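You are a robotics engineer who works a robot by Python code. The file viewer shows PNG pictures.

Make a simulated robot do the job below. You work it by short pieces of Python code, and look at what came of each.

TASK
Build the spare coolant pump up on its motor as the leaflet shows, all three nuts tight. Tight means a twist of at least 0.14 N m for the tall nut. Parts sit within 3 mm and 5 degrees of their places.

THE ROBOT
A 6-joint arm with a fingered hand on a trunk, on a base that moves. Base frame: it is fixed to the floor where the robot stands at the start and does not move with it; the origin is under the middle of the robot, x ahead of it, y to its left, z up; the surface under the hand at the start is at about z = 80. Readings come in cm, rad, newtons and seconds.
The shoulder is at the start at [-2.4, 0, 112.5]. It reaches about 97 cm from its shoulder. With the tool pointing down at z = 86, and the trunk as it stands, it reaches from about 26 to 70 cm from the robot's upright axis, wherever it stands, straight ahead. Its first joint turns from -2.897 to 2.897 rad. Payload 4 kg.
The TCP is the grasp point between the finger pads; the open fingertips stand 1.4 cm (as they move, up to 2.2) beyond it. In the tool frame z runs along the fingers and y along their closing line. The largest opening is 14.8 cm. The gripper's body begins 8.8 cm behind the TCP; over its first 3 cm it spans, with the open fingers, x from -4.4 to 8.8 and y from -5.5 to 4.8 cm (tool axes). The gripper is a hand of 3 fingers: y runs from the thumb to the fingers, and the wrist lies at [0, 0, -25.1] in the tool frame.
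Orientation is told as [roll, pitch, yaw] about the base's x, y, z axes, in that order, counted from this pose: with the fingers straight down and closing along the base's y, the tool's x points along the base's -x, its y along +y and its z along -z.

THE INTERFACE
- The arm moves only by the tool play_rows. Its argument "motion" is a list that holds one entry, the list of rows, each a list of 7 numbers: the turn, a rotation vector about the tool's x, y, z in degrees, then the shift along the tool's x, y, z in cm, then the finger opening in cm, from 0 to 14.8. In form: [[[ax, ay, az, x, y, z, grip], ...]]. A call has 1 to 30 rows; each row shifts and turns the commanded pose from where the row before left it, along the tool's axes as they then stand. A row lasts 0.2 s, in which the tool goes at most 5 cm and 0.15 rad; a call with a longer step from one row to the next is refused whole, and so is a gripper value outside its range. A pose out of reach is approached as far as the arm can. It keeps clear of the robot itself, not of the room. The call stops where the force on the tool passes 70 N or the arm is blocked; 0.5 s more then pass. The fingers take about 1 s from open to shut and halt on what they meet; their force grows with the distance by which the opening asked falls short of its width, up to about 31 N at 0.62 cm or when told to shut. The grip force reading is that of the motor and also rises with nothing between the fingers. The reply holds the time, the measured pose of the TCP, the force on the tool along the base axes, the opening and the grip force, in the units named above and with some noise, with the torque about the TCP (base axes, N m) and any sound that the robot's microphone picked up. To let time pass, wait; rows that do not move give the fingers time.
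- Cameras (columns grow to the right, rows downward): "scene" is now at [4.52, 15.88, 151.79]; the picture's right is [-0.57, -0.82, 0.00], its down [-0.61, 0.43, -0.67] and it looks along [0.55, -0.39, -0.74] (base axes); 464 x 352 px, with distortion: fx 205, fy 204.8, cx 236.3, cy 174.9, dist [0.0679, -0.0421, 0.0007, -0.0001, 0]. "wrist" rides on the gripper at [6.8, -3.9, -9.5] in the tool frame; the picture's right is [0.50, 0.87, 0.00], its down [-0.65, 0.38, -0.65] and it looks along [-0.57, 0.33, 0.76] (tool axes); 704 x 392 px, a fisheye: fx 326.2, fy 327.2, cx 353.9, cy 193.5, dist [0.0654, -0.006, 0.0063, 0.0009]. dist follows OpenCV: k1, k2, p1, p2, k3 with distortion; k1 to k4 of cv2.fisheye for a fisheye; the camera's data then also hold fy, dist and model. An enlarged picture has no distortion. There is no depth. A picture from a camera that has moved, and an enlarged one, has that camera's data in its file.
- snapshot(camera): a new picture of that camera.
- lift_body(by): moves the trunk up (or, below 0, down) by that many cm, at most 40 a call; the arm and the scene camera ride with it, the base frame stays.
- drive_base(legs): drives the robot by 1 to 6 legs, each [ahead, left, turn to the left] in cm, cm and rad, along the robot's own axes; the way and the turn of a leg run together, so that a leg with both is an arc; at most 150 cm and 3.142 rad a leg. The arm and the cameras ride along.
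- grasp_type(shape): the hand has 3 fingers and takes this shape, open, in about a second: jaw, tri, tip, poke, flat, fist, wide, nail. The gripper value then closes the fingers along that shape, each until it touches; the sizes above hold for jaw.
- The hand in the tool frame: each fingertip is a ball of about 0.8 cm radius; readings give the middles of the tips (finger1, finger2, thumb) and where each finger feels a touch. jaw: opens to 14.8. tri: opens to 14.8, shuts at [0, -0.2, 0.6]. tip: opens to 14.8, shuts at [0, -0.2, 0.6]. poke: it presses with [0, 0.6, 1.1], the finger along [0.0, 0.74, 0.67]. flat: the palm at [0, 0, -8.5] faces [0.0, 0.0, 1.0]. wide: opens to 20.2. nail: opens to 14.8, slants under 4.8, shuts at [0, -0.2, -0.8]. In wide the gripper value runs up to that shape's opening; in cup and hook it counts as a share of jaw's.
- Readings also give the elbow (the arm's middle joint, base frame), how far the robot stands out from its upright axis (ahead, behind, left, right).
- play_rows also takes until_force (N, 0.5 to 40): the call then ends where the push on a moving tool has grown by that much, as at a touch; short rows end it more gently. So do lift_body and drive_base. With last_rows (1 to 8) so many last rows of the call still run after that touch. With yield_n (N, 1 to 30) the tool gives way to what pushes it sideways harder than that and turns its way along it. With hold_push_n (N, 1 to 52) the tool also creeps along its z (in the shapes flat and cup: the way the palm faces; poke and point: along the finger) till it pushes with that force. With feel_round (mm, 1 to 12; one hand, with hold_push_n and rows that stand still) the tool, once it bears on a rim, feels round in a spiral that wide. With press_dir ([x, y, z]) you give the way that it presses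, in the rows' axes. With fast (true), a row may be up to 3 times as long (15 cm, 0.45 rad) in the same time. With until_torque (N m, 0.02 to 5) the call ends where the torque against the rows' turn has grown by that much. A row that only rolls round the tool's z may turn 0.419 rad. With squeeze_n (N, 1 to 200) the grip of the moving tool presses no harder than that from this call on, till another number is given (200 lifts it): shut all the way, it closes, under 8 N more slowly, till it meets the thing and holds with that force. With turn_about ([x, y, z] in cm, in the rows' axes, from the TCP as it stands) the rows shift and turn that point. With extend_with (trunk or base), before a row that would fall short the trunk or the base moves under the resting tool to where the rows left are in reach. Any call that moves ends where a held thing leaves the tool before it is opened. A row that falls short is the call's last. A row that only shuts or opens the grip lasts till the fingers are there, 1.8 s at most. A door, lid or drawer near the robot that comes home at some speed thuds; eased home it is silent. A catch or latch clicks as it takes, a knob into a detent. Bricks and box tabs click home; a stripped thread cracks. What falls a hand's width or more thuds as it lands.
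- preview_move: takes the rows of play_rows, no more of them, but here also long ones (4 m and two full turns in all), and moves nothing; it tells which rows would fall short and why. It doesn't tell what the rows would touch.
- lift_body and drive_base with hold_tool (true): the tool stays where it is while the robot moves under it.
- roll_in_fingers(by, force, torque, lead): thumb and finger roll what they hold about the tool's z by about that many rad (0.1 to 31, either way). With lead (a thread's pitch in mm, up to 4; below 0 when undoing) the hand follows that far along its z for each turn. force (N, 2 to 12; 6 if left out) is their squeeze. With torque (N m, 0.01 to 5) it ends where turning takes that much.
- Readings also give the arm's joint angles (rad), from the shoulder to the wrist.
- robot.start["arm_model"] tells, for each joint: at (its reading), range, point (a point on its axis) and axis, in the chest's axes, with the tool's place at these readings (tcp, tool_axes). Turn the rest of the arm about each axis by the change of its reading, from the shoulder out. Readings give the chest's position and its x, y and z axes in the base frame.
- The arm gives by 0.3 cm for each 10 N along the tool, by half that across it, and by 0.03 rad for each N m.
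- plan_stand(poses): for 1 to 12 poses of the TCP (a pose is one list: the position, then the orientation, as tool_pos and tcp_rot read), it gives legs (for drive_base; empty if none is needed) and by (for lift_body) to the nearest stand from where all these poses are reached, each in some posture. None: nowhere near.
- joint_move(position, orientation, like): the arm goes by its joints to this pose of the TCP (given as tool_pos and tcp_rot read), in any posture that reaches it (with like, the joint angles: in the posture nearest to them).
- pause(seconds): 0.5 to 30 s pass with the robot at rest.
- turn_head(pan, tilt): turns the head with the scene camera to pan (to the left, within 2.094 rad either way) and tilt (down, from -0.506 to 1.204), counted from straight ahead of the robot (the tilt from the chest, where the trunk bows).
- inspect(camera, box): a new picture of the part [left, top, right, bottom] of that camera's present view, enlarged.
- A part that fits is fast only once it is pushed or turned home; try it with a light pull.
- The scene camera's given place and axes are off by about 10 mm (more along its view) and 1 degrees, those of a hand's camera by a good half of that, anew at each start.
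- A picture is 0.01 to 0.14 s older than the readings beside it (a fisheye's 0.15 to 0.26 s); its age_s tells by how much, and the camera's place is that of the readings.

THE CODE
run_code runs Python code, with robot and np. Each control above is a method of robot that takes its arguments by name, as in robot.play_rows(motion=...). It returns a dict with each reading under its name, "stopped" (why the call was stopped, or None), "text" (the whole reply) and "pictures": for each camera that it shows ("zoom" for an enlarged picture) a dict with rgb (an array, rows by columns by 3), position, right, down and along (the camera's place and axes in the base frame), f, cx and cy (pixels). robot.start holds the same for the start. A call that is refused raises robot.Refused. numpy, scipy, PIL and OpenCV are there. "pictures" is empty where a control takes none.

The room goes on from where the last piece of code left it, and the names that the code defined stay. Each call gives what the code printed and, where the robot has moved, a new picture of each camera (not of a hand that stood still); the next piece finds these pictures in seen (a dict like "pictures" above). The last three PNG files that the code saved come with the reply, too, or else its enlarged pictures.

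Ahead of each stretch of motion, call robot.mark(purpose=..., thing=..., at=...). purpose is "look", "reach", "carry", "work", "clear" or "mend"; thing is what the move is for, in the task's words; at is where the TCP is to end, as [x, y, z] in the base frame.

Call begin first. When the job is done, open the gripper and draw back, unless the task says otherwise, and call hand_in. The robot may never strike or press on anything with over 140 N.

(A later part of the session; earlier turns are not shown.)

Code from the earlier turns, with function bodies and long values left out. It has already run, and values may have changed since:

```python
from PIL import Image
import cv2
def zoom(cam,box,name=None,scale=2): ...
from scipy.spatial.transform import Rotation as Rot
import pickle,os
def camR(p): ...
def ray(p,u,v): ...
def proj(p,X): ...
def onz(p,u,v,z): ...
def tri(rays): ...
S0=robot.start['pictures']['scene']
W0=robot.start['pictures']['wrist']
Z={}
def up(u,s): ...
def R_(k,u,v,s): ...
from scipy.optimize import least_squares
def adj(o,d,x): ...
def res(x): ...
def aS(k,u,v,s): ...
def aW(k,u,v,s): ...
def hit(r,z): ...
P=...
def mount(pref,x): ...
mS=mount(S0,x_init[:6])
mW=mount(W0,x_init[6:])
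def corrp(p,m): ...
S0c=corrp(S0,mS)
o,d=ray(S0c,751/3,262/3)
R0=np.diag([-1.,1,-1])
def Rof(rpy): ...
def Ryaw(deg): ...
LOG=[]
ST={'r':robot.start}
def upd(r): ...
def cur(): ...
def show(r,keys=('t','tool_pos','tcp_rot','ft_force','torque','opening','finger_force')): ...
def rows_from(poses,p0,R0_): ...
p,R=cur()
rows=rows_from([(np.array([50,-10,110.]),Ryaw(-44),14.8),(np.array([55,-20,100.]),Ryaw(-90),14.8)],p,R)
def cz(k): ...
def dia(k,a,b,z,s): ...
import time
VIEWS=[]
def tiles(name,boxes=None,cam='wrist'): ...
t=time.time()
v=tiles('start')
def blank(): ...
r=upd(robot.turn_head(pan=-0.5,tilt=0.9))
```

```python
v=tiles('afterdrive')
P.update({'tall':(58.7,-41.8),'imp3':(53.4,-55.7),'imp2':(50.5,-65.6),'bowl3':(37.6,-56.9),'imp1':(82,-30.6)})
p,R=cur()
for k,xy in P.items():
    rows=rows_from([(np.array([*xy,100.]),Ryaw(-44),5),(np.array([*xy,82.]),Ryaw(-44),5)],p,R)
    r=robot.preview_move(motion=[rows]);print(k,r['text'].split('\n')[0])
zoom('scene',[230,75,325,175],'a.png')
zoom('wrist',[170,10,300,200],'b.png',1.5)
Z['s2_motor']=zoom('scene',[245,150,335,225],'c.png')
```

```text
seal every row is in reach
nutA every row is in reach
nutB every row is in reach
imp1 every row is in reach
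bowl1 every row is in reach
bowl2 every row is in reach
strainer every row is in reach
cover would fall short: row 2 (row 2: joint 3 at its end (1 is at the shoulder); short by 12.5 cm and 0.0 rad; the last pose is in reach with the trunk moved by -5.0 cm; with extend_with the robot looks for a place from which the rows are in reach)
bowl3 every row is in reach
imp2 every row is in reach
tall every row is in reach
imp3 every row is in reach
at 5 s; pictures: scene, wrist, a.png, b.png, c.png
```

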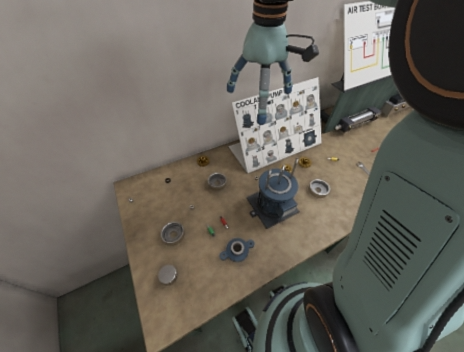

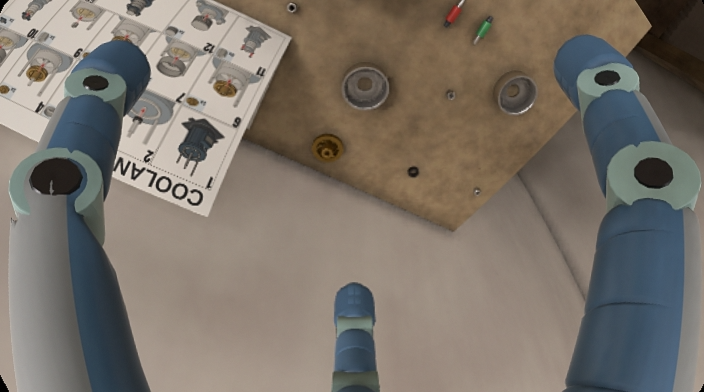

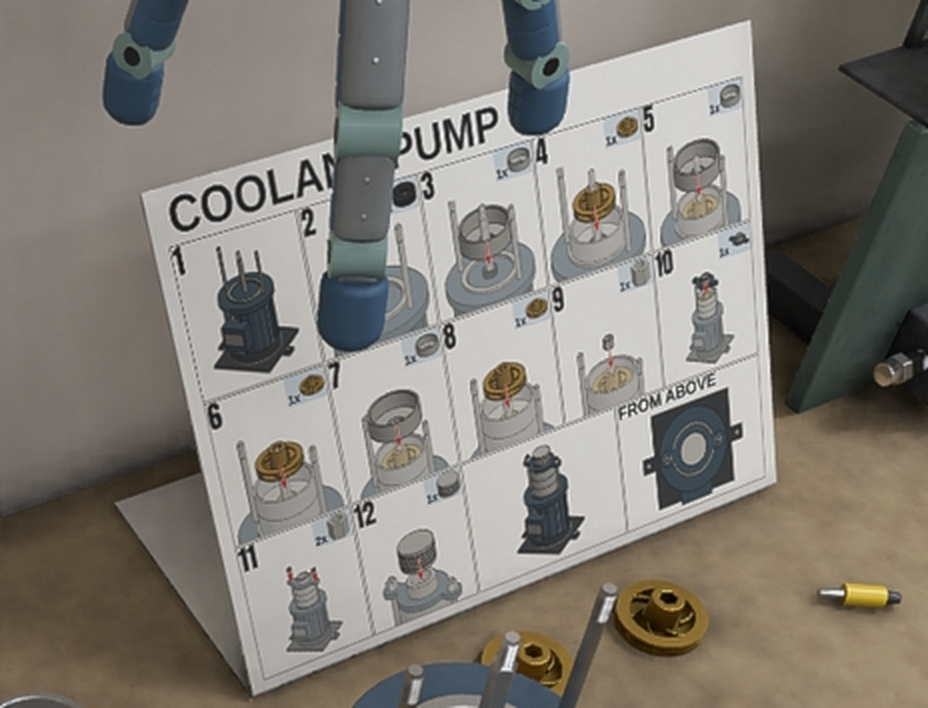

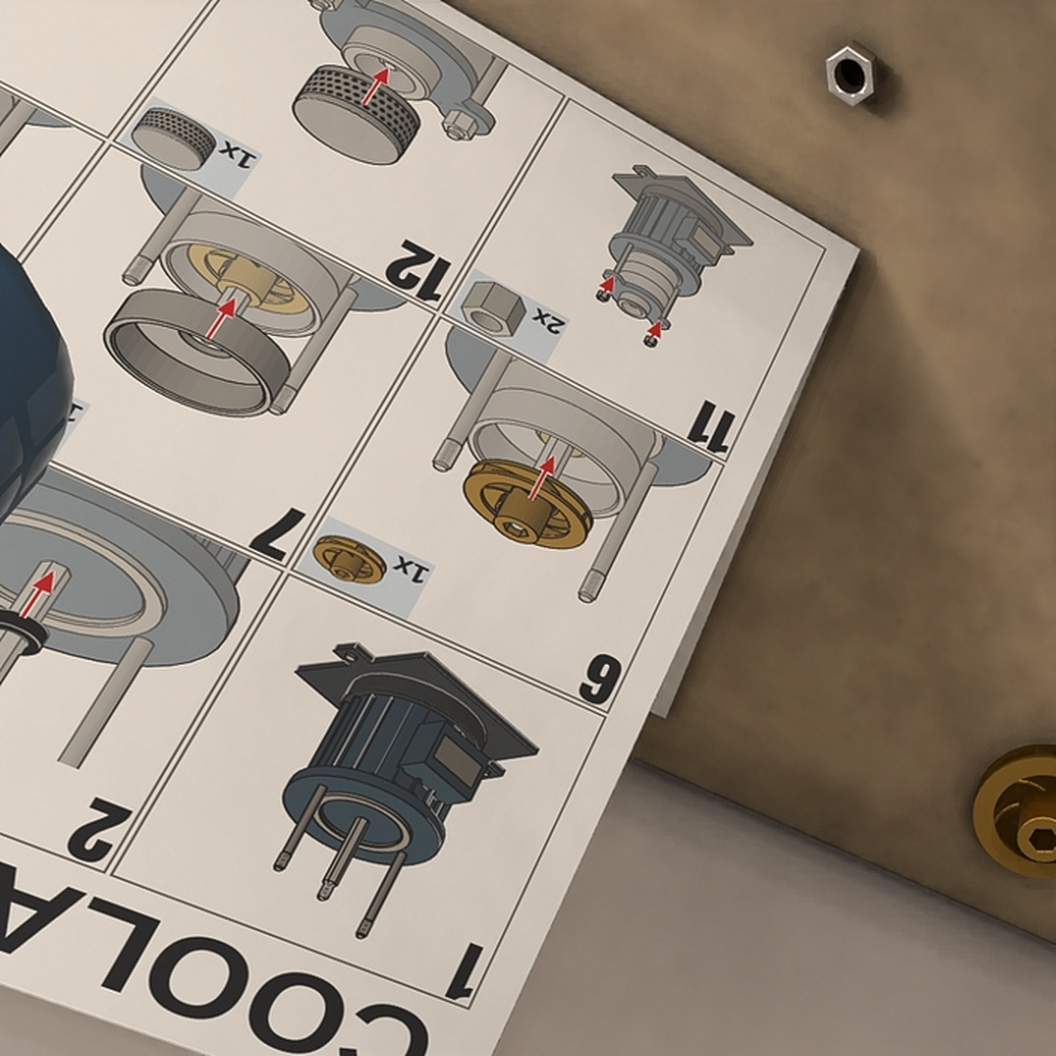

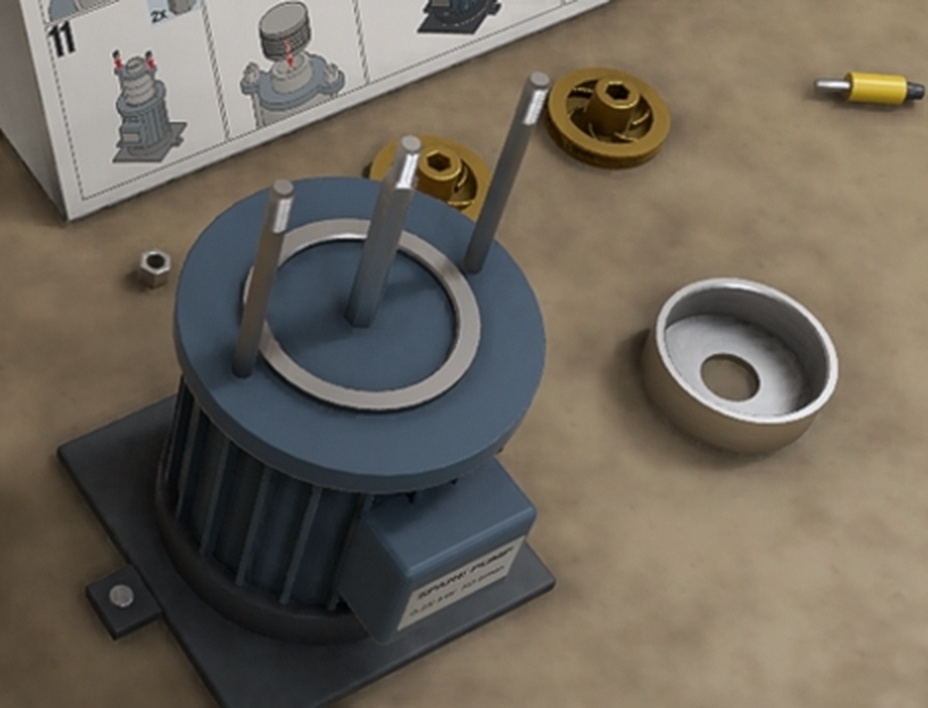

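```python
from scipy.spatial.transform import Slerp
def path_poses(p0,R0_,g0,wps,step=3.5,rstep=0.11,blend=4.0,nmin=2,ease=True,gspan=(0,1)):
    # wps: list of (pos,R or None,grip or None); rounded corners, eased ends
    pts=[np.array(p0,float)];Rs=[R0_];gs=[g0]
    for w in wps:
        pts.append(np.array(w[0],float));Rs.append(w[1] if w[1] is not None else Rs[-1]);gs.append(w[2] if w[2] is not None else gs[-1])
    L=[max(np.linalg.norm(pts[i+1]-pts[i])/step,np.linalg.norm(Rot.from_matrix(Rs[i].T@Rs[i+1]).as_rotvec())/rstep,1e-3) for i in range(len(pts)-1)]
    s=np.r_[0,np.cumsum(L)];T=s[-1]
    sl=Slerp(s,Rot.from_matrix(Rs));PP=np.array(pts)
    def lin(t): t=np.clip(t,0,T);return np.array([np.interp(t,s,PP[:,k]) for k in range(3)])
    def pos(t):
        w=min(blend/step,t,T-t)
        return np.mean([lin(t+a) for a in np.linspace(-w,w,9)],0) if w>1e-6 else lin(t)
    n=max(nmin,int(np.ceil(T+(2 if ease and T>1 else 0))))
    v=np.ones(n)
    if ease and n>=4: v[0]=v[-1]=0.35;v[1]=v[-2]=0.75
    ts=np.cumsum(v)/v.sum()*T
    return [(pos(t),sl(min(t,T)).as_matrix(),float(np.interp(t,s,gs))) for t in ts]
G={'g':14.8}
def play(rows,**kw):
    r=upd(robot.play_rows(motion=[rows],**kw));G['g']=rows[-1][6];LOG.append((rows,kw,{k:x for k,x in r.items() if k!='pictures'}));return r
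def go(wps,step=3.5,rstep=0.11,blend=4.0,nmin=2,ease=True,quiet=False,**kw):
    p,R=cur()
    rows=rows_from(path_poses(p,R,G['g'],wps,step,rstep,blend,nmin,ease),p,R)
    for i in range(0,len(rows),30):
        r=play(rows[i:i+30],**kw)
        if r['stopped']: break
    if not quiet: show(r)
    return r
def shape(s):
    r=upd(robot.grasp_type(shape=s));G['g']=14.8;return r
robot.mark(purpose='reach',thing='seal ring',at=[80,-13.5,95])
r=shape('nail');show(r)
r=go([([80,-13.5,95],Ryaw(-44),3.4)])
print(r['text'])
```

```text
t=5.5; tool_pos=[55.52, -32.88, 123.66]; tcp_rot=[0.0, -0.002, -0.246]; ft_force=[-0.6, -0.1, 0.2]; torque=[-0.03, 0.02, 0.03]; opening=14.78; finger_force=0.1 | stopped: None
t=9.0; tool_pos=[79.9, -13.41, 94.78]; tcp_rot=[-0.002, 0.004, -0.769]; ft_force=[0.2, -0.3, 0.5]; torque=[0.03, -0.01, 0.01]; opening=3.51; finger_force=0.1 | stopped: None
t: 9.0
tool_pos: [79.9, -13.41, 94.78]
tcp_rot: [-0.002, 0.004, -0.769]
ft_force: [0.2, -0.3, 0.5]
torque: [0.03, -0.01, 0.01]
opening: 3.51
finger_force: 0.1
shape: nail
fingertips: [[2.11, 1.16, -0.77], [-2.11, 1.24, -0.85], [0.03, -2.79, -0.7]]
joint angles: [-0.241, 0.796, 0.0, 1.108, -0.035, 1.112, -0.792]
elbow: [47.41, -13.62, 132.21]
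joints allow a turn about the tool's z of: [3.665, -2.094]
trunk travel left (down, up): [-27.5, 4.2]
robot x, y, heading: [17.35, -13.31, -0.249]
stands out: [68.0, 27.8, 35.6, 26.0]
chest position: [12.12, -12.03, 112.88]
chest axes: [[0.9613, -0.2416, -0.1321], [0.2437, 0.9698, 0.0001], [0.1281, -0.0323, 0.9912]]
head pan, tilt: [-0.497, 0.901]
at 9 s; pictures: scene, wrist
```

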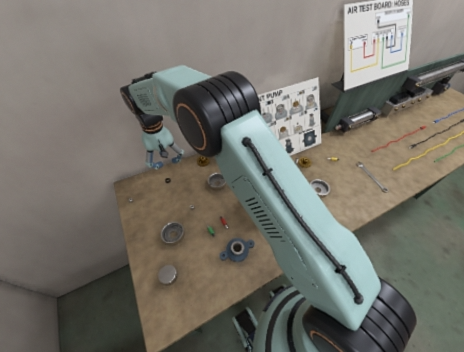

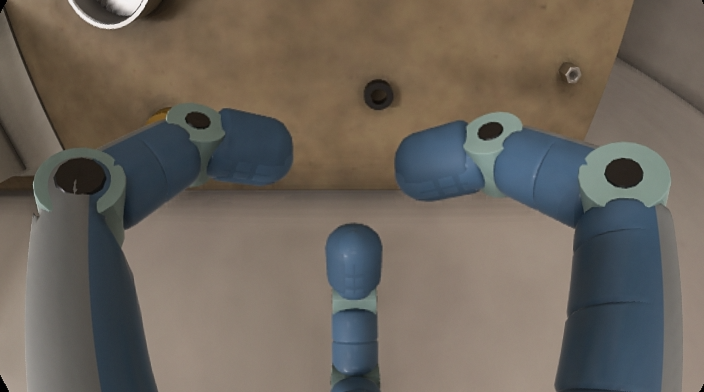

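```python
v=tiles('sealhover')
zoom('scene',[130,110,200,195],'a.png')
Z['w3_seal']=zoom('wrist',[348,64,408,124],'b.png',1.2)
Z['w3_tips']=zoom('wrist',[200,90,500,330],'c.png',1.4)
print({a:b for a,b in Z['w3_seal'].items() if a!='rgb'})
p,R=cur();q=Z['w3_seal'];print(R.T@(q['position']-p),R.T@camR(q))
for v in VIEWS:
    p=np.array(v['r']['tool_pos']);R=Rof(v['r']['tcp_rot']);q=v['full'];print(R.T@(q['position']-p),(R.T@camR(q)).ravel())
```

```text
{'position': array([ 72.47, -11.6 , 104.4 ]), 'right': array([0.243, 0.97 , 0.001]), 'down': array([ 0.736, -0.185,  0.652]), 'along': array([ 0.632, -0.158, -0.759]), 'f': 2626.2, 'cx': 147.1, 'cy': 1180.8, 'age_s': 0.161}
[ 6.636 -3.885 -9.586] [[ 0.5   -0.655 -0.567]
 [ 0.866  0.377  0.328]
 [-0.    -0.655  0.756]]
[ 6.627 -4.017 -9.353] [ 0.502 -0.655 -0.565  0.865  0.379  0.328 -0.001 -0.653  0.757]
[ 6.632 -3.897 -9.423] [ 0.501 -0.657 -0.564  0.866  0.38   0.326 -0.    -0.651  0.759]
[ 6.636 -3.885 -9.586] [ 0.5   -0.655 -0.567  0.866  0.377  0.328 -0.    -0.655  0.756]
at 9 s; pictures: a.png, b.png, c.png
```

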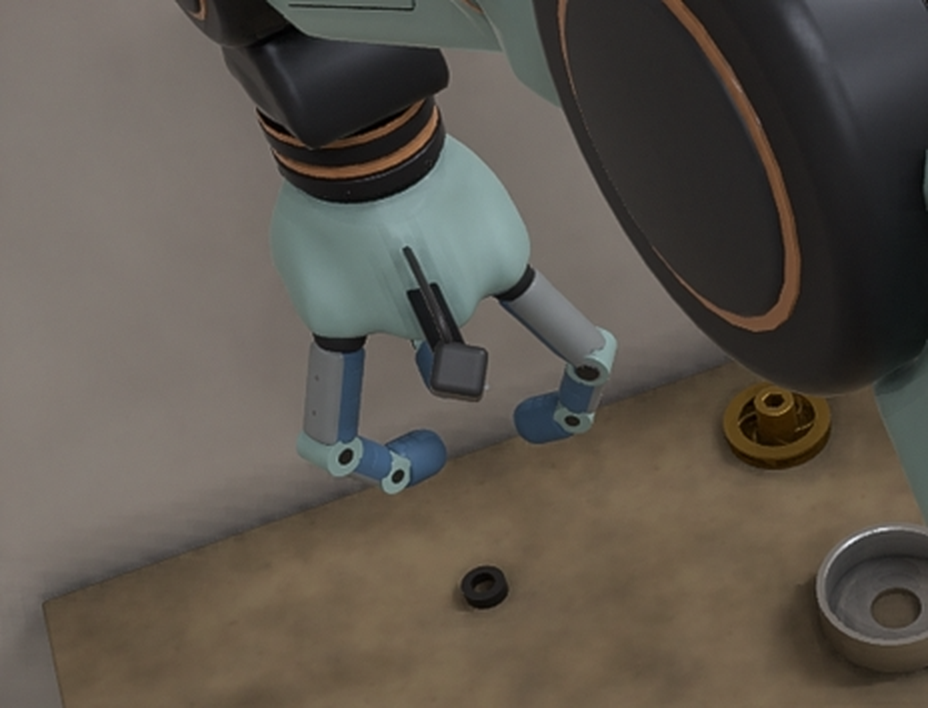

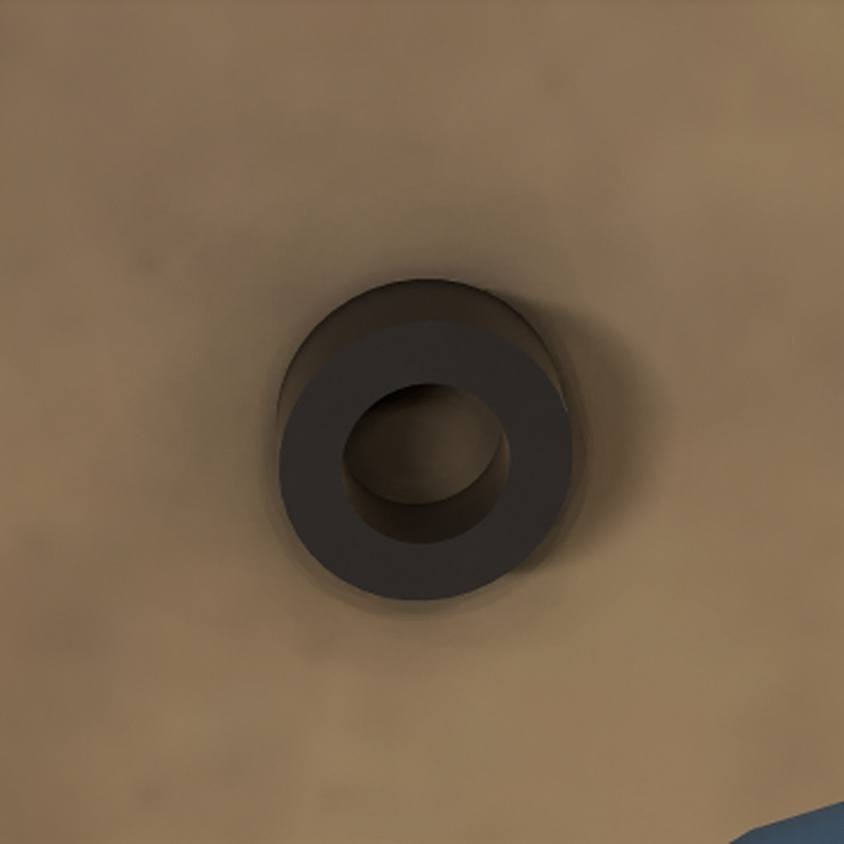

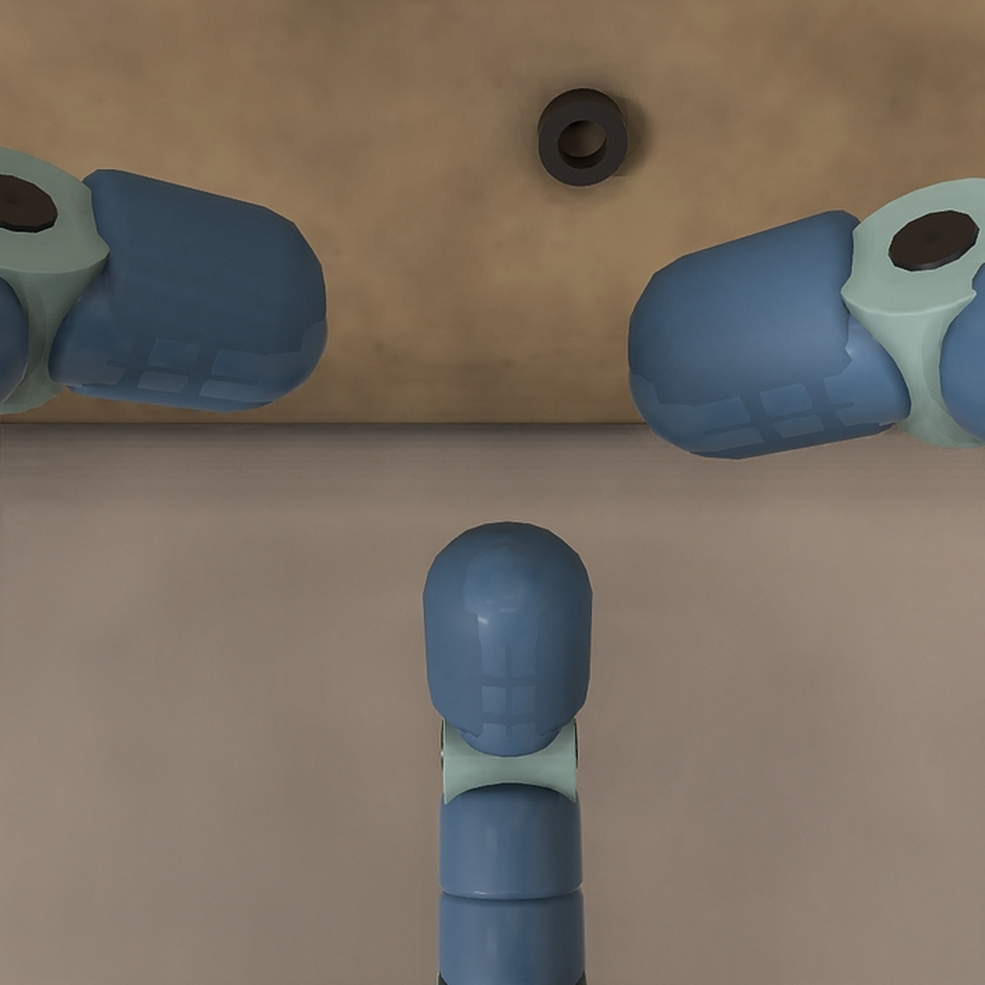

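```python
from scipy.ndimage import map_coordinates,gaussian_filter
def circ(c,r,n=72,a0=0,a1=360):
    a=np.radians(np.linspace(a0,a1,n,endpoint=(a1-a0)<360));return np.array(c,float)+r*np.stack([np.cos(a),np.sin(a),0*a],1)
def overlay(p,curves,name,scale=1.3,crop=None,pts=None):
    im=p['rgb'];im=cv2.resize(im,None,fx=scale,fy=scale,interpolation=cv2.INTER_CUBIC).copy()
    cols=[(255,0,0),(0,255,0),(0,200,255),(255,255,0),(255,0,255),(255,255,255)]
    for i,C in enumerate(curves):
        uv=(proj(p,C)+0.5)*scale-0.5
        for u,v in uv:
            if abs(u)<1e4 and abs(v)<1e4: cv2.circle(im,(int(round(u*16)),int(round(v*16))),14,cols[i%6],-1,cv2.LINE_AA,4)
    if pts is not None:
        for u,v in (np.array(pts)+0.5)*scale-0.5: cv2.circle(im,(int(round(u*16)),int(round(v*16))),14,(255,255,255),-1,cv2.LINE_AA,4)
    if crop: im=im[crop[1]:crop[3],crop[0]:crop[2]]
    Image.fromarray(im).save(name)
def edgepts(p,C,Cn,w=6,sig=1.0,sign=0,thr=1.5,wt=None):
    # C model points, Cn the same shifted outward; returns edge pixels along the normals
    img=gaussian_filter(p['rgb'].astype(float),(sig,sig,0));uv=proj(p,C);un=proj(p,Cn)-uv
    t=np.gradient(uv,axis=0);n=np.stack([t[:,1],-t[:,0]],1);n/=np.linalg.norm(n,axis=1)[:,None];n*=np.sign((n*un).sum(1))[:,None]
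    s=np.arange(-w,w+.01,.25);out=[];H,W=img.shape[:2]
    for a,b in zip(uv,n):
        q=a+s[:,None]*b
        if q[:,0].min()<1 or q[:,1].min()<1 or q[:,0].max()>W-2 or q[:,1].max()>H-2: continue
        pr=np.stack([map_coordinates(img[...,k],[q[:,1],q[:,0]],order=1) for k in range(3)],1)
        d=np.gradient(pr,.25,axis=0)
        g=np.linalg.norm(d,axis=1) if sign==0 else sign*(d@(np.array(wt) if wt is not None else np.ones(3)/1.7))
        g=gaussian_filter(g,2)
        i=np.argmax(g)
        if g[i]<thr or i==0 or i==len(s)-1: continue
        den=g[i-1]-2*g[i]+g[i+1];o=0.5*(g[i-1]-g[i+1])/den if den!=0 else 0
        out.append(a+(s[i]+o*.25)*b)
    return np.array(out)
def backz(p,uv,z): return np.array([onz(p,u,v,z) for u,v in uv])
def fitcirc(p,c,r,ws=(10,5,3),a0=0,a1=360,sign=0,fixr=False,n=90,thr=1.5,wt=None):
    c=np.array(c,float)
    for w in ws:
        e=edgepts(p,circ(c,r,n,a0,a1),circ(c,r+.05,n,a0,a1),w,sign=sign,thr=thr,wt=wt)
        X=backz(p,e,c[2])[:,:2]
        f=lambda x:np.linalg.norm(X-x[:2],axis=1)-(r if fixr else x[2])
        s=least_squares(f,[c[0],c[1],r],loss='cauchy',f_scale=0.01)
        c[:2]=s.x[:2];r=r if fixr else s.x[2]
    return c,r,float(np.median(abs(s.fun))),e
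q=Z['w3_seal']
c0=onz(q,up(426,1.2),up(463,1.2),81.5);print(c0)
c,r_,m,e=fitcirc(q,c0,0.64);print(c,r_,m,len(e))
c2,r2,m,e2=fitcirc(q,c0,1.13,a0=-120,a1=110);print(c2,r2,m,len(e2))
overlay(q,[circ(c,r_),circ(c2,r2),circ(c2-[0,0,.8],r2),circ(c2-[0,0,.8],r_)],'a.png')
# SIFT between views
sift=cv2.SIFT_create(contrastThreshold=0.012)
def feats(v):
    if 'F' in v: return v['F']
    D=[];B=[];Rc=camR(v['full'])
    for p in v['tiles']:
        g=cv2.cvtColor(p['rgb'],cv2.COLOR_RGB2GRAY);g=cv2.GaussianBlur(g,(0,0),0.8)
        k,d=sift.detectAndCompute(g,None)
        if d is None: continue
        for kk,dd in zip(k,d):
            u,w=kk.pt;b=np.array([(u-0.25-p['cx'])/p['f'],(w-0.25-p['cy'])/p['f'],1]);B.append(np.r_[b/np.linalg.norm(b),kk.size/p['f']]);D.append(np.sqrt(dd/dd.sum()))
    v['F']=(np.array(B),np.array(D,np.float32));return v['F']
for v in VIEWS: print(v['name'],len(feats(v)[0]))
```

```text
[ 82.739 -12.205  81.5  ]
[ 82.754 -12.21   81.5  ] 0.6383028928757648 0.0015286976715611633 87
[ 82.753 -12.211  81.5  ] 1.116797231402008 0.0015051424050240847 89
start 3012
afterdrive 5016
sealhover 937
at 9 s; pictures: a.png
```

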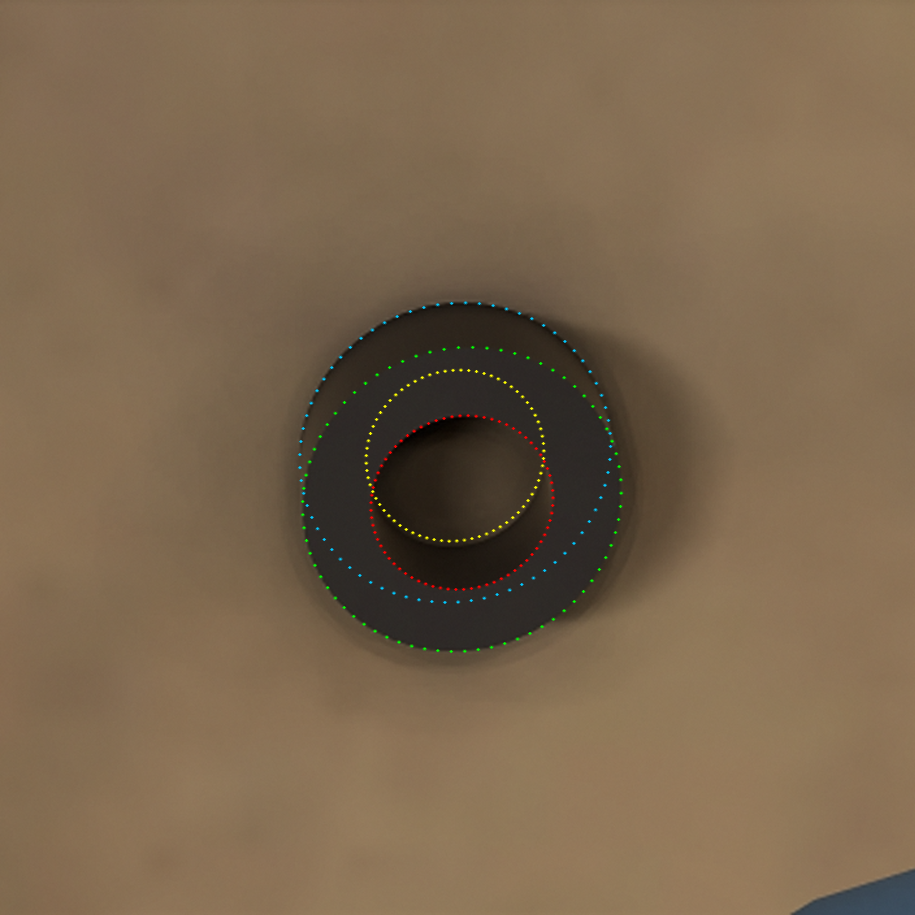

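```python
def gradimg(p,sig=1.2):
    img=gaussian_filter(p['rgb'].astype(float),(sig,sig,0))
    return np.gradient(img,axis=1),np.gradient(img,axis=0)
def coarse(p,c,specs,search=1.0,stepc=0.04):
    # specs: list of (r,dz,a0,a1); slide in the image
    gx,gy=gradimg(p,1.5);c=np.array(c,float)
    U=[];N=[]
    for r,dz,a0,a1 in specs:
        uv=proj(p,circ(c+[0,0,dz],r,48,a0,a1));t=np.gradient(uv,axis=0);n=np.stack([t[:,1],-t[:,0]],1);n/=np.linalg.norm(n,axis=1)[:,None];U.append(uv);N.append(n)
    U=np.vstack(U);N=np.vstack(N);u0=proj(p,c)[0]
    sp=int(search*np.linalg.norm(proj(p,c+[0.7,0.7,0])[0]-u0))+2
    H,W=gx.shape[:2];ds=np.arange(-sp,sp+1);sc=np.zeros((len(ds),len(ds)))
    for (u,v),n in zip(U,N):
        xi=np.clip(np.round(u+ds).astype(int),0,W-1);yi=np.clip(np.round(v+ds).astype(int),0,H-1)
        g=gx[np.ix_(yi,xi)]*n[0]+gy[np.ix_(yi,xi)]*n[1];sc+=np.sqrt(np.minimum(np.linalg.norm(g,axis=2),20))
    j,i=np.unravel_index(np.argmax(sc),sc.shape)
    return onz(p,u0[0]+ds[i],u0[1]+ds[j],c[2])
def besttile(v,c,r):
    best=None
    for p in v['tiles']:
        if (np.array(c)-p['position'])@p['along']<=0: continue
        uv=proj(p,circ(c,r,12));m=min(uv.min(),703-uv.max())
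        if best is None or m>best[0]: best=(m,p)
    return best
def mosaic(ims,name,cols=4,sz=250):
    ims=[cv2.resize(i,(sz,sz),interpolation=cv2.INTER_AREA if i.shape[0]>sz else cv2.INTER_CUBIC) for i in ims]
    while len(ims)%cols: ims.append(np.zeros((sz,sz,3),np.uint8))
    Image.fromarray(np.vstack([np.hstack(ims[i:i+cols]) for i in range(0,len(ims),cols)])).save(name)
def cropov(p,curves,c,rad,sz=250):
    uv=proj(p,circ(c,rad,16));cx,cy=uv.mean(0);h=max(np.ptp(uv[:,0]),np.ptp(uv[:,1]))/2
    s=sz/(2*h);M=np.array([[s,0,sz/2-s*cx],[0,s,sz/2-s*cy]]);im=cv2.warpAffine(p['rgb'],M,(sz,sz),flags=cv2.INTER_CUBIC)
    cols=[(255,0,0),(0,255,0),(0,200,255),(255,255,0),(255,0,255)]
    for i,C in enumerate(curves):
        for u,v in proj(p,C)@M[:,:2].T+M[:,2]:
            if abs(u)<1e4 and abs(v)<1e4: cv2.circle(im,(int(round(u*16)),int(round(v*16))),12,cols[i%5],-1,cv2.LINE_AA,4)
    return im
CIR={'seal':([82.9,-12.6,81.5],0.63,[(0.63,0,0,360),(1.11,0,0,360)]),
'nutA':([84.0,2.7,81.8],0.35,[(0.35,0,0,360)]),
'nutB':([65.6,-12.9,81.8],0.35,[(0.35,0,0,360)]),
'tall':([58.6,-41.8,82.2],0.42,[(0.42,0,0,360)]),
'bowl1':([61.0,-2.2,81.0],1.3,[(1.3,0,0,360)]),
'bowl2':([68.3,-27.6,81.0],1.3,[(1.3,0,0,360)]),
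'strainer':([50.5,5.7,83.6],2.55,[(2.55,0,0,360)])}
OBS=[];ims=[]
for vi,v in enumerate(VIEWS):
    for k,(c,r,sp) in CIR.items():
        b=besttile(v,c,r)
        if b is None or b[0]<5: continue
        p=b[1];c1=coarse(p,c,sp,0.9)
        try: c2,r2,m,e=fitcirc(p,c1,r,ws=(3,2.5,2))
        except Exception as ex: print(vi,k,'fail');continue
        print(vi,k,c2,round(r2,3),round(m,4),len(e));OBS.append((vi,k,camR(p).T@(c2-p['position'])))
        ims.append(cropov(p,[circ(c2,r2,24)],c2,r*2.2,200))
mosaic(ims,'a.png',5,200)
```

```text
0 seal [ 83.183 -13.044  81.5  ] 0.628 0.0056 89
0 nutA [83.944  2.636 81.8  ] 0.417 0.0092 82
0 nutB [ 65.522 -13.153  81.8  ] 0.426 0.0041 90
0 tall [ 58.64  -42.143  82.2  ] 0.43 0.0032 90
0 bowl2 [ 68.332 -28.014  81.   ] 1.313 0.0036 90
0 strainer [50.179  5.711 83.6  ] 2.546 0.0049 89
1 seal [ 82.445 -12.79   81.5  ] 0.624 0.0042 89
1 nutA [83.17   2.749 81.8  ] 0.413 0.0096 77
1 nutB [ 64.864 -12.86   81.8  ] 0.425 0.0064 90
1 tall [ 58.059 -41.795  82.2  ] 0.436 0.0022 90
1 bowl1 [60.232 -1.971 81.   ] 1.297 0.003 90
1 bowl2 [ 67.592 -27.564  81.   ] 1.306 0.0017 90
1 strainer [49.776  4.607 83.6  ] 3.089 0.0441 14
2 seal [ 82.753 -12.21   81.5  ] 0.638 0.0015 83
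2 nutA [83.499  3.223 81.8  ] 0.333 0.0147 53
at 9 s; pictures: a.png
```

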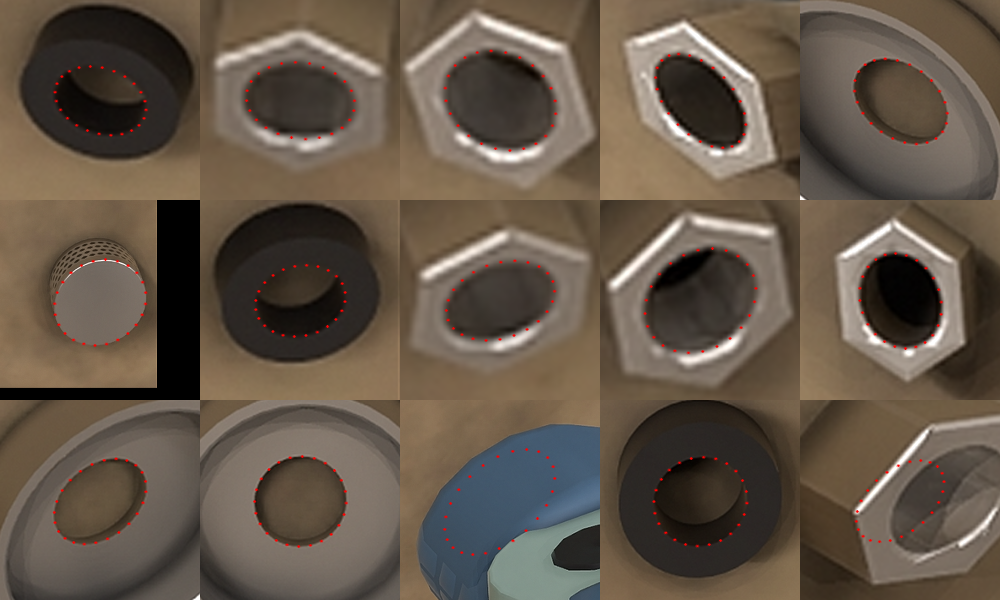

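```python
OBS=[o for o in OBS if (o[0],o[1]) not in [(1,'strainer'),(2,'nutA')]]
v=VIEWS[2];p=besttile(v,[83.6,3.4,81.8],.43)[1];c1=coarse(p,[83.7,3.45,81.8],[(0.43,0,0,360)],0.25);c2,r2,m,e=fitcirc(p,c1,.43,ws=(3,2.5,2));print(c2,r2,m)
ims=[cropov(p,[circ(c2,r2,24)],c2,1)];OBS.append((2,'nutA',camR(p).T@(c2-p['position'])))
def match(i,j,tol=0.012,maxn=60):
    Bi,Di=feats(VIEWS[i]);Bj,Dj=feats(VIEWS[j])
    ms=cv2.BFMatcher().knnMatch(Di,Dj,k=3);out=[]
    pi,pj=VIEWS[i]['full'],VIEWS[j]['full']
    for m in ms:
        a=m[0];b=m[1] if np.linalg.norm(Bj[m[1].trainIdx,:3]-Bj[a.trainIdx,:3])>0.003 else m[2]
        if a.distance>0.75*b.distance: continue
        bi,bj=Bi[a.queryIdx,:3],Bj[a.trainIdx,:3]
        if np.linalg.norm(bi-bj)<0.01: continue
        X,e=tri([(pi['position'],camR(pi)@bi),(pj['position'],camR(pj)@bj)])
        dist=np.linalg.norm(X-pi['position'])
        if max(e)/dist<tol and 78<X[2]<112 and dist>15 and (X-pi['position'])@pi['along']>0: out.append((bi,bj,X,Bi[a.queryIdx,3]))
    return out
for i,j in [(0,1),(0,2),(1,2)]:
    M=match(i,j);print(i,j,len(M));print(np.array([np.r_[m[2],m[3]] for m in M])[::max(1,len(M)//12)])
mosaic(ims,'a.png',1)
```

```text
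[83.579  3.622 81.8  ] 0.4361159492461176 0.005978850355513515
0 1 147
[[ 65.173 -52.65   92.563   0.003]
 [ 71.63  -45.882 100.386   0.002]
 [ 60.469 -54.324  85.506   0.002]
 [ 61.422 -53.212  86.689   0.003]
 [ 61.715 -52.601  87.067   0.002]
 [ 61.966 -54.44   84.832   0.002]
 [ 67.256 -47.825  93.965   0.003]
 [ 61.029 -52.168  85.524   0.003]
 [ 60.634 -50.139  84.237   0.038]
 [ 62.251 -46.117  84.857   0.004]
 [ 49.416 -17.849  82.765   0.004]
 [ 80.598 -29.618  83.864   0.002]
 [ 71.346  -3.931  81.702   0.003]]
0 2 4
[[ 81.923 -14.434  80.99    0.014]
 [ 82.813  -4.437  91.827   0.004]
 [ 82.231   1.571  84.908   0.003]
 [ 77.747   0.332  81.981   0.004]]
1 2 4
[[85.39   4.985 78.165  0.002]
 [84.01   5.    78.524  0.007]
 [78.701  1.919 79.099  0.004]
 [84.392  5.374 79.072  0.003]]
at 9 s; pictures: a.png
```

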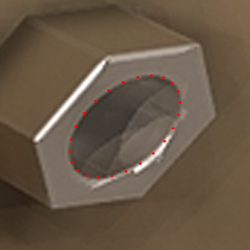

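```python
M01=[m for m in match(0,1) if m[3]<0.006]
for n,m in enumerate(M01[::2]):
    OBS.append((0,f'f{n}',m[0]));OBS.append((1,f'f{n}',m[1]))
CAMT=np.array([6.8,-3.9,-9.5])
def campose(vi,src):
    v=VIEWS[vi];q=v['full'];Rc=camR(q);U,_,Vt=np.linalg.svd(Rc);Rc=U@Vt
    if src=='cam': return np.array(q['position'],float),Rc
    p=np.array(v['r']['tool_pos']);R=Rof(v['r']['tcp_rot'])
    return p+R@np.array([6.63,-3.93,-9.45]),Rc
def BA(src='cam',sp=0.07,sr=0.0012,extra=None,verbose=True):
    names=sorted({o[1] for o in OBS if sum(1 for a in OBS if a[1]==o[1])>1});nv=len(VIEWS)
    poses=[campose(i,src) for i in range(nv)]
    O=[o for o in OBS if o[1] in names];vi=np.array([o[0] for o in O]);pi=np.array([names.index(o[1]) for o in O]);B=np.array([o[2]/np.linalg.norm(o[2]) for o in O])
    E1=np.cross(B,[0,1.,0]);E1/=np.linalg.norm(E1,axis=1)[:,None];E2=np.cross(B,E1)
    sg=np.array([0.0008 if o[1][0]=='f' and o[1][1].isdigit() else 0.0003 for o in O])
    X0=np.array([tri([(poses[o[0]][0],poses[o[0]][1]@(o[2]/np.linalg.norm(o[2]))) for o in O if o[1]==n])[0] for n in names])
    def cams(x):
        Rm=Rot.from_rotvec(x[3:6]).as_matrix();d=x[6:6+6*nv].reshape(nv,6)
        C=np.array([poses[i][0]+poses[i][1]@x[:3]+d[i,:3] for i in range(nv)])
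        Rs=np.array([Rot.from_rotvec(d[i,3:]).as_matrix()@poses[i][1]@Rm for i in range(nv)]);return C,Rs,d
    def f(x):
        C,Rs,d=cams(x);X=x[6+6*nv:].reshape(-1,3)
        b=np.einsum('nji,nj->ni',Rs[vi],X[pi]-C[vi]);b/=np.linalg.norm(b,axis=1)[:,None]
        r=np.r_[(b*E1).sum(1)/sg,(b*E2).sum(1)/sg];r=np.sign(r)*np.sqrt(4*np.log1p(r*r/4))
        ex=extra(dict(zip(names,X)),x,C,Rs) if extra else []
        return np.r_[r,x[:3]/0.4,x[3:6]/0.007,(d[:,:3]/sp).ravel(),(d[:,3:]/sr).ravel(),ex]
    s=least_squares(f,np.r_[np.zeros(6+6*nv),X0.ravel()],x_scale='jac');x=s.x
    cov=np.linalg.inv(s.jac.T@s.jac);sd=np.sqrt(np.diag(cov))
    X=dict(zip(names,x[6+6*nv:].reshape(-1,3)))
    if verbose:
        print(src,'cost',round(s.cost,1),'mount',x[:3],np.degrees(x[3:6]),'sd',sd[:3],np.degrees(sd[3:6]))
        print(np.c_[cams(x)[2][:,:3],np.degrees(cams(x)[2][:,3:])])
        print({k:X[k] for k in X if not(k[0]=='f' and k[1].isdigit())})
    return x,X,cams(x)
def ex1(X,x,C,Rs): return [(X['nutA'][2]-X['nutB'][2])/0.03]
x,X,_=BA('cam',extra=ex1);x2,X2,_=BA('tool',extra=ex1)
print(mW[0],np.degrees(mW[1]))
```

```text
cam cost 31.6 mount [0.103 0.595 0.509] [-0.391  0.132  0.404] sd [0.251 0.313 0.338] [0.139 0.156 0.21 ]
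[[-0.051  0.028  0.024 -0.028  0.042  0.033]
 [ 0.062 -0.003 -0.04   0.038 -0.053 -0.043]
 [-0.011 -0.025  0.016 -0.008  0.001  0.004]]
{'bowl2': array([ 68.5  , -26.977,  81.697]), 'nutA': array([84.417,  3.328, 82.321]), 'nutB': array([ 65.95 , -12.311,  82.325]), 'seal': array([ 83.531, -12.255,  81.99 ]), 'tall': array([ 59.051, -41.061,  82.426])}
tool cost 31.4 mount [0.202 0.525 0.449] [-0.31   0.168  0.522] sd [0.251 0.313 0.338] [0.139 0.156 0.209]
[[-0.055  0.03   0.012 -0.016  0.044  0.026]
 [ 0.061 -0.012 -0.04   0.025 -0.046 -0.047]
 [-0.006 -0.018  0.028 -0.006 -0.003  0.012]]
{'bowl2': array([ 68.355, -26.886,  81.512]), 'nutA': array([84.363,  3.504, 82.146]), 'nutB': array([ 65.82 , -12.162,  82.152]), 'seal': array([ 83.452, -12.13 ,  81.796]), 'tall': array([ 58.856, -41.009,  82.249])}
[0.023 0.027 0.422] [-0.14  -0.154  0.261]
at 9 s; pictures: none, as the robot has not moved
```

```python
RC=np.array([[0.5,0.866,0],[-0.655,0.378,-0.654],[-0.566,0.327,0.756]]).T
U_,_,Vt=np.linalg.svd(RC);RC=U_@Vt
def toolcam(p,t=CAMT,R=RC):
    q=dict(p);q['position']=np.array(t,float);q['right'],q['down'],q['along']=np.array(R).T;return q
def sph(p,c,r,n=48):
    d=np.array(c)-p['position'];D=np.linalg.norm(d);d/=D;e1=np.cross(d,p['down']);e1/=np.linalg.norm(e1);e2=np.cross(d,e1)
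    a=np.linspace(0,2*np.pi,n,endpoint=False);rr=r*np.sqrt(1-(r/D)**2)
    return np.array(c)-d*r*r/D+rr*(np.outer(np.cos(a),e1)+np.outer(np.sin(a),e2))
ims=[]
for vi in (0,2):
    v=VIEWS[vi];vt={'tiles':[toolcam(p) for p in v['tiles']]+([toolcam(Z['w3_tips'])] if vi==2 else [])}
    for c in v['r']['fingertips']:
        p=besttile(vt,c,0.9)[1]
        ims.append(cropov(p,[sph(p,c,0.8)],c,1.6,330))
mosaic(ims,'a.png',3,330)
```

```text
at 9 s; pictures: a.png
```

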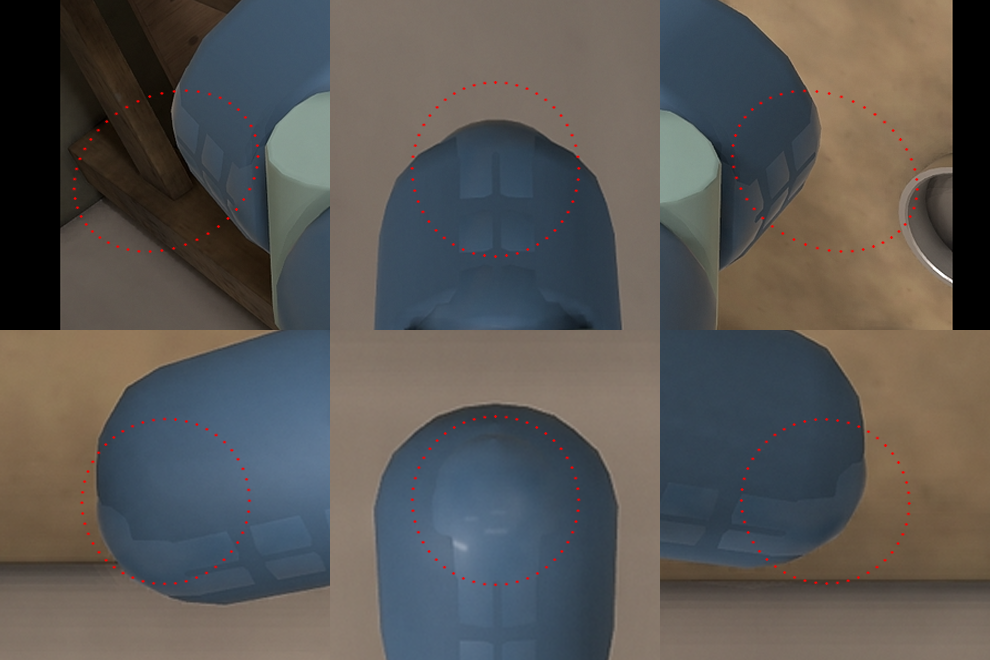

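```python
robot.mark(purpose='reach',thing='seal ring',at=[83.3,-12.2,85])
r=go([([83.3,-12.2,85],Ryaw(-104.2),3.4)],step=2.5)
print(r['text'])
v=tiles('seallow')
blank()
```

```text
t=11.7; tool_pos=[83.54, -12.33, 85.13]; tcp_rot=[0.002, 0.002, -1.819]; ft_force=[-0.2, 0.4, 0.0]; torque=[0.0, -0.01, 0.0]; opening=3.42; finger_force=0.1 | stopped: None
t: 11.7
tool_pos: [83.54, -12.33, 85.13]
tcp_rot: [0.002, 0.002, -1.819]
ft_force: [-0.2, 0.4, 0.0]
torque: [0.0, -0.01, 0.0]
opening: 3.42
finger_force: 0.1
shape: nail
fingertips: [[2.11, 1.16, -0.77], [-2.11, 1.24, -0.85], [-0.02, -2.5, -0.85]]
joint angles: [-0.255, 1.054, 0.0, 0.883, -0.037, 1.075, 0.271]
elbow: [51.37, -13.02, 123.32]
joints allow a turn about the tool's z of: [2.618, -3.142]
trunk travel left (down, up): [-27.5, 4.2]
robot x, y, heading: [17.35, -13.31, -0.249]
stands out: [68.8, 27.8, 35.7, 26.0]
chest position: [12.14, -12.02, 112.88]
chest axes: [[0.9613, -0.2416, -0.1323], [0.2437, 0.9698, -0.0001], [0.1283, -0.0322, 0.9912]]
head pan, tilt: [-0.497, 0.901]
at 12 s; pictures: scene, wrist, z.png
```

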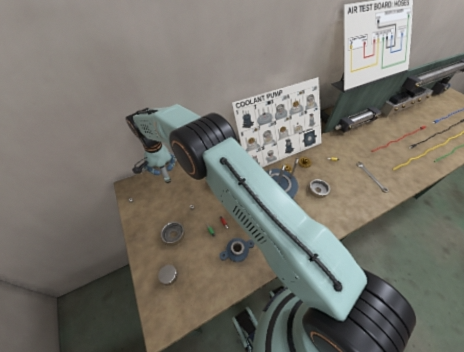

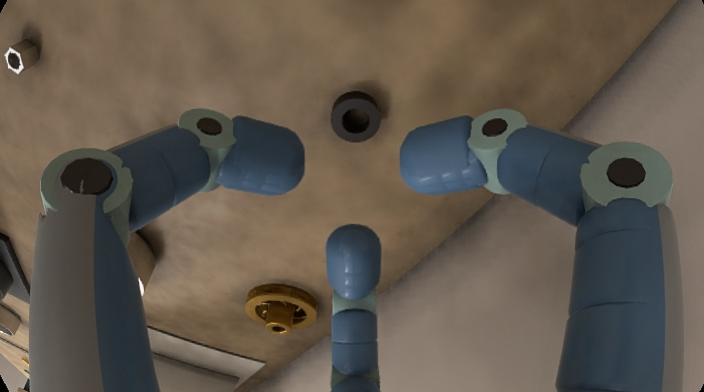

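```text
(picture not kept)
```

```python
def zoomat(X,rad,cam='wrist',m=None,minh=29):
    f=robot.snapshot(camera=cam)['pictures'][cam]
    fc=corrp(f,m) if m is not None else f
    uv=proj(fc,np.vstack([circ(X,rad,12),np.array(X)+[0,0,rad*.7],np.array(X)-[0,0,rad*.7]]));c=(uv.min(0)+uv.max(0))/2;h=max(np.ptp(uv[:,0])/2,np.ptp(uv[:,1])/2,minh)
    H,W=f['rgb'].shape[:2]
    box=[int(max(0,c[0]-h)),int(max(0,c[1]-h)),int(min(W,c[0]+h)),int(min(H,c[1]+h))]
    return robot.inspect(camera=cam,box=box)['pictures']['zoom']
mW=(x[:3],x[3:6])
VIEWS[3]['tiles']+= [zoomat(X['nutB'],1.5,m=mW),zoomat(X['seal'],2,m=mW),zoomat([82.5,-30,83],4,m=mW)]
def addobs(vi,k,c,r,specs=None,search=0.5,p=None,ims=None,a0=0,a1=360,sign=0,ws=(3,2.5,2)):
    v=VIEWS[vi]
    if p is None: p=besttile({'tiles':[corrp(t,mW) for t in v['tiles']]},c,r)[1]
    c1=coarse(p,c,specs or [(r,0,a0,a1)],search) if search else np.array(c,float)
    c2,r2,m,e=fitcirc(p,c1,r,ws=ws,a0=a0,a1=a1,sign=sign)
    print(vi,k,c2,round(r2,3),round(m,4),len(e))
    global OBS
    OBS=[o for o in OBS if (o[0],o[1])!=(vi,k)];OBS.append((vi,k,camR(p).T@(c2-p['position'])))
    if ims is not None: ims.append(cropov(p,[circ(c2,r2,24)],c2,max(r*1.6,r+.6),250))
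    return c2,r2
ims=[]
addobs(3,'seal',X['seal'],0.63,[(0.63,0,0,360),(1.11,0,0,360)],ims=ims)
addobs(3,'nutB',X['nutB'],0.42,ims=ims,search=0.6)
for vi in (0,1,3):
    addobs(vi,'imp1ring',[82.4,-29.9,82.3],2.88,[(2.88,0,0,360),(2.1,0,0,360)],search=1.0,ims=ims)
mosaic(ims,'a.png',3,300)
Image.fromarray(VIEWS[3]['tiles'][-1]['rgb']).save('b.png')
```

```text
3 seal [ 83.909 -12.032  81.99 ] 0.619 0.0009 89
3 nutB [ 66.457 -11.861  82.325] 0.421 0.0036 39
0 imp1ring [ 82.538 -30.038  82.3  ] 2.899 0.0098 72
1 imp1ring [ 82.372 -30.053  82.3  ] 2.901 0.0057 78
3 imp1ring [ 82.647 -29.401  82.3  ] 2.846 0.0041 82
at 12 s; pictures: a.png, b.png
```

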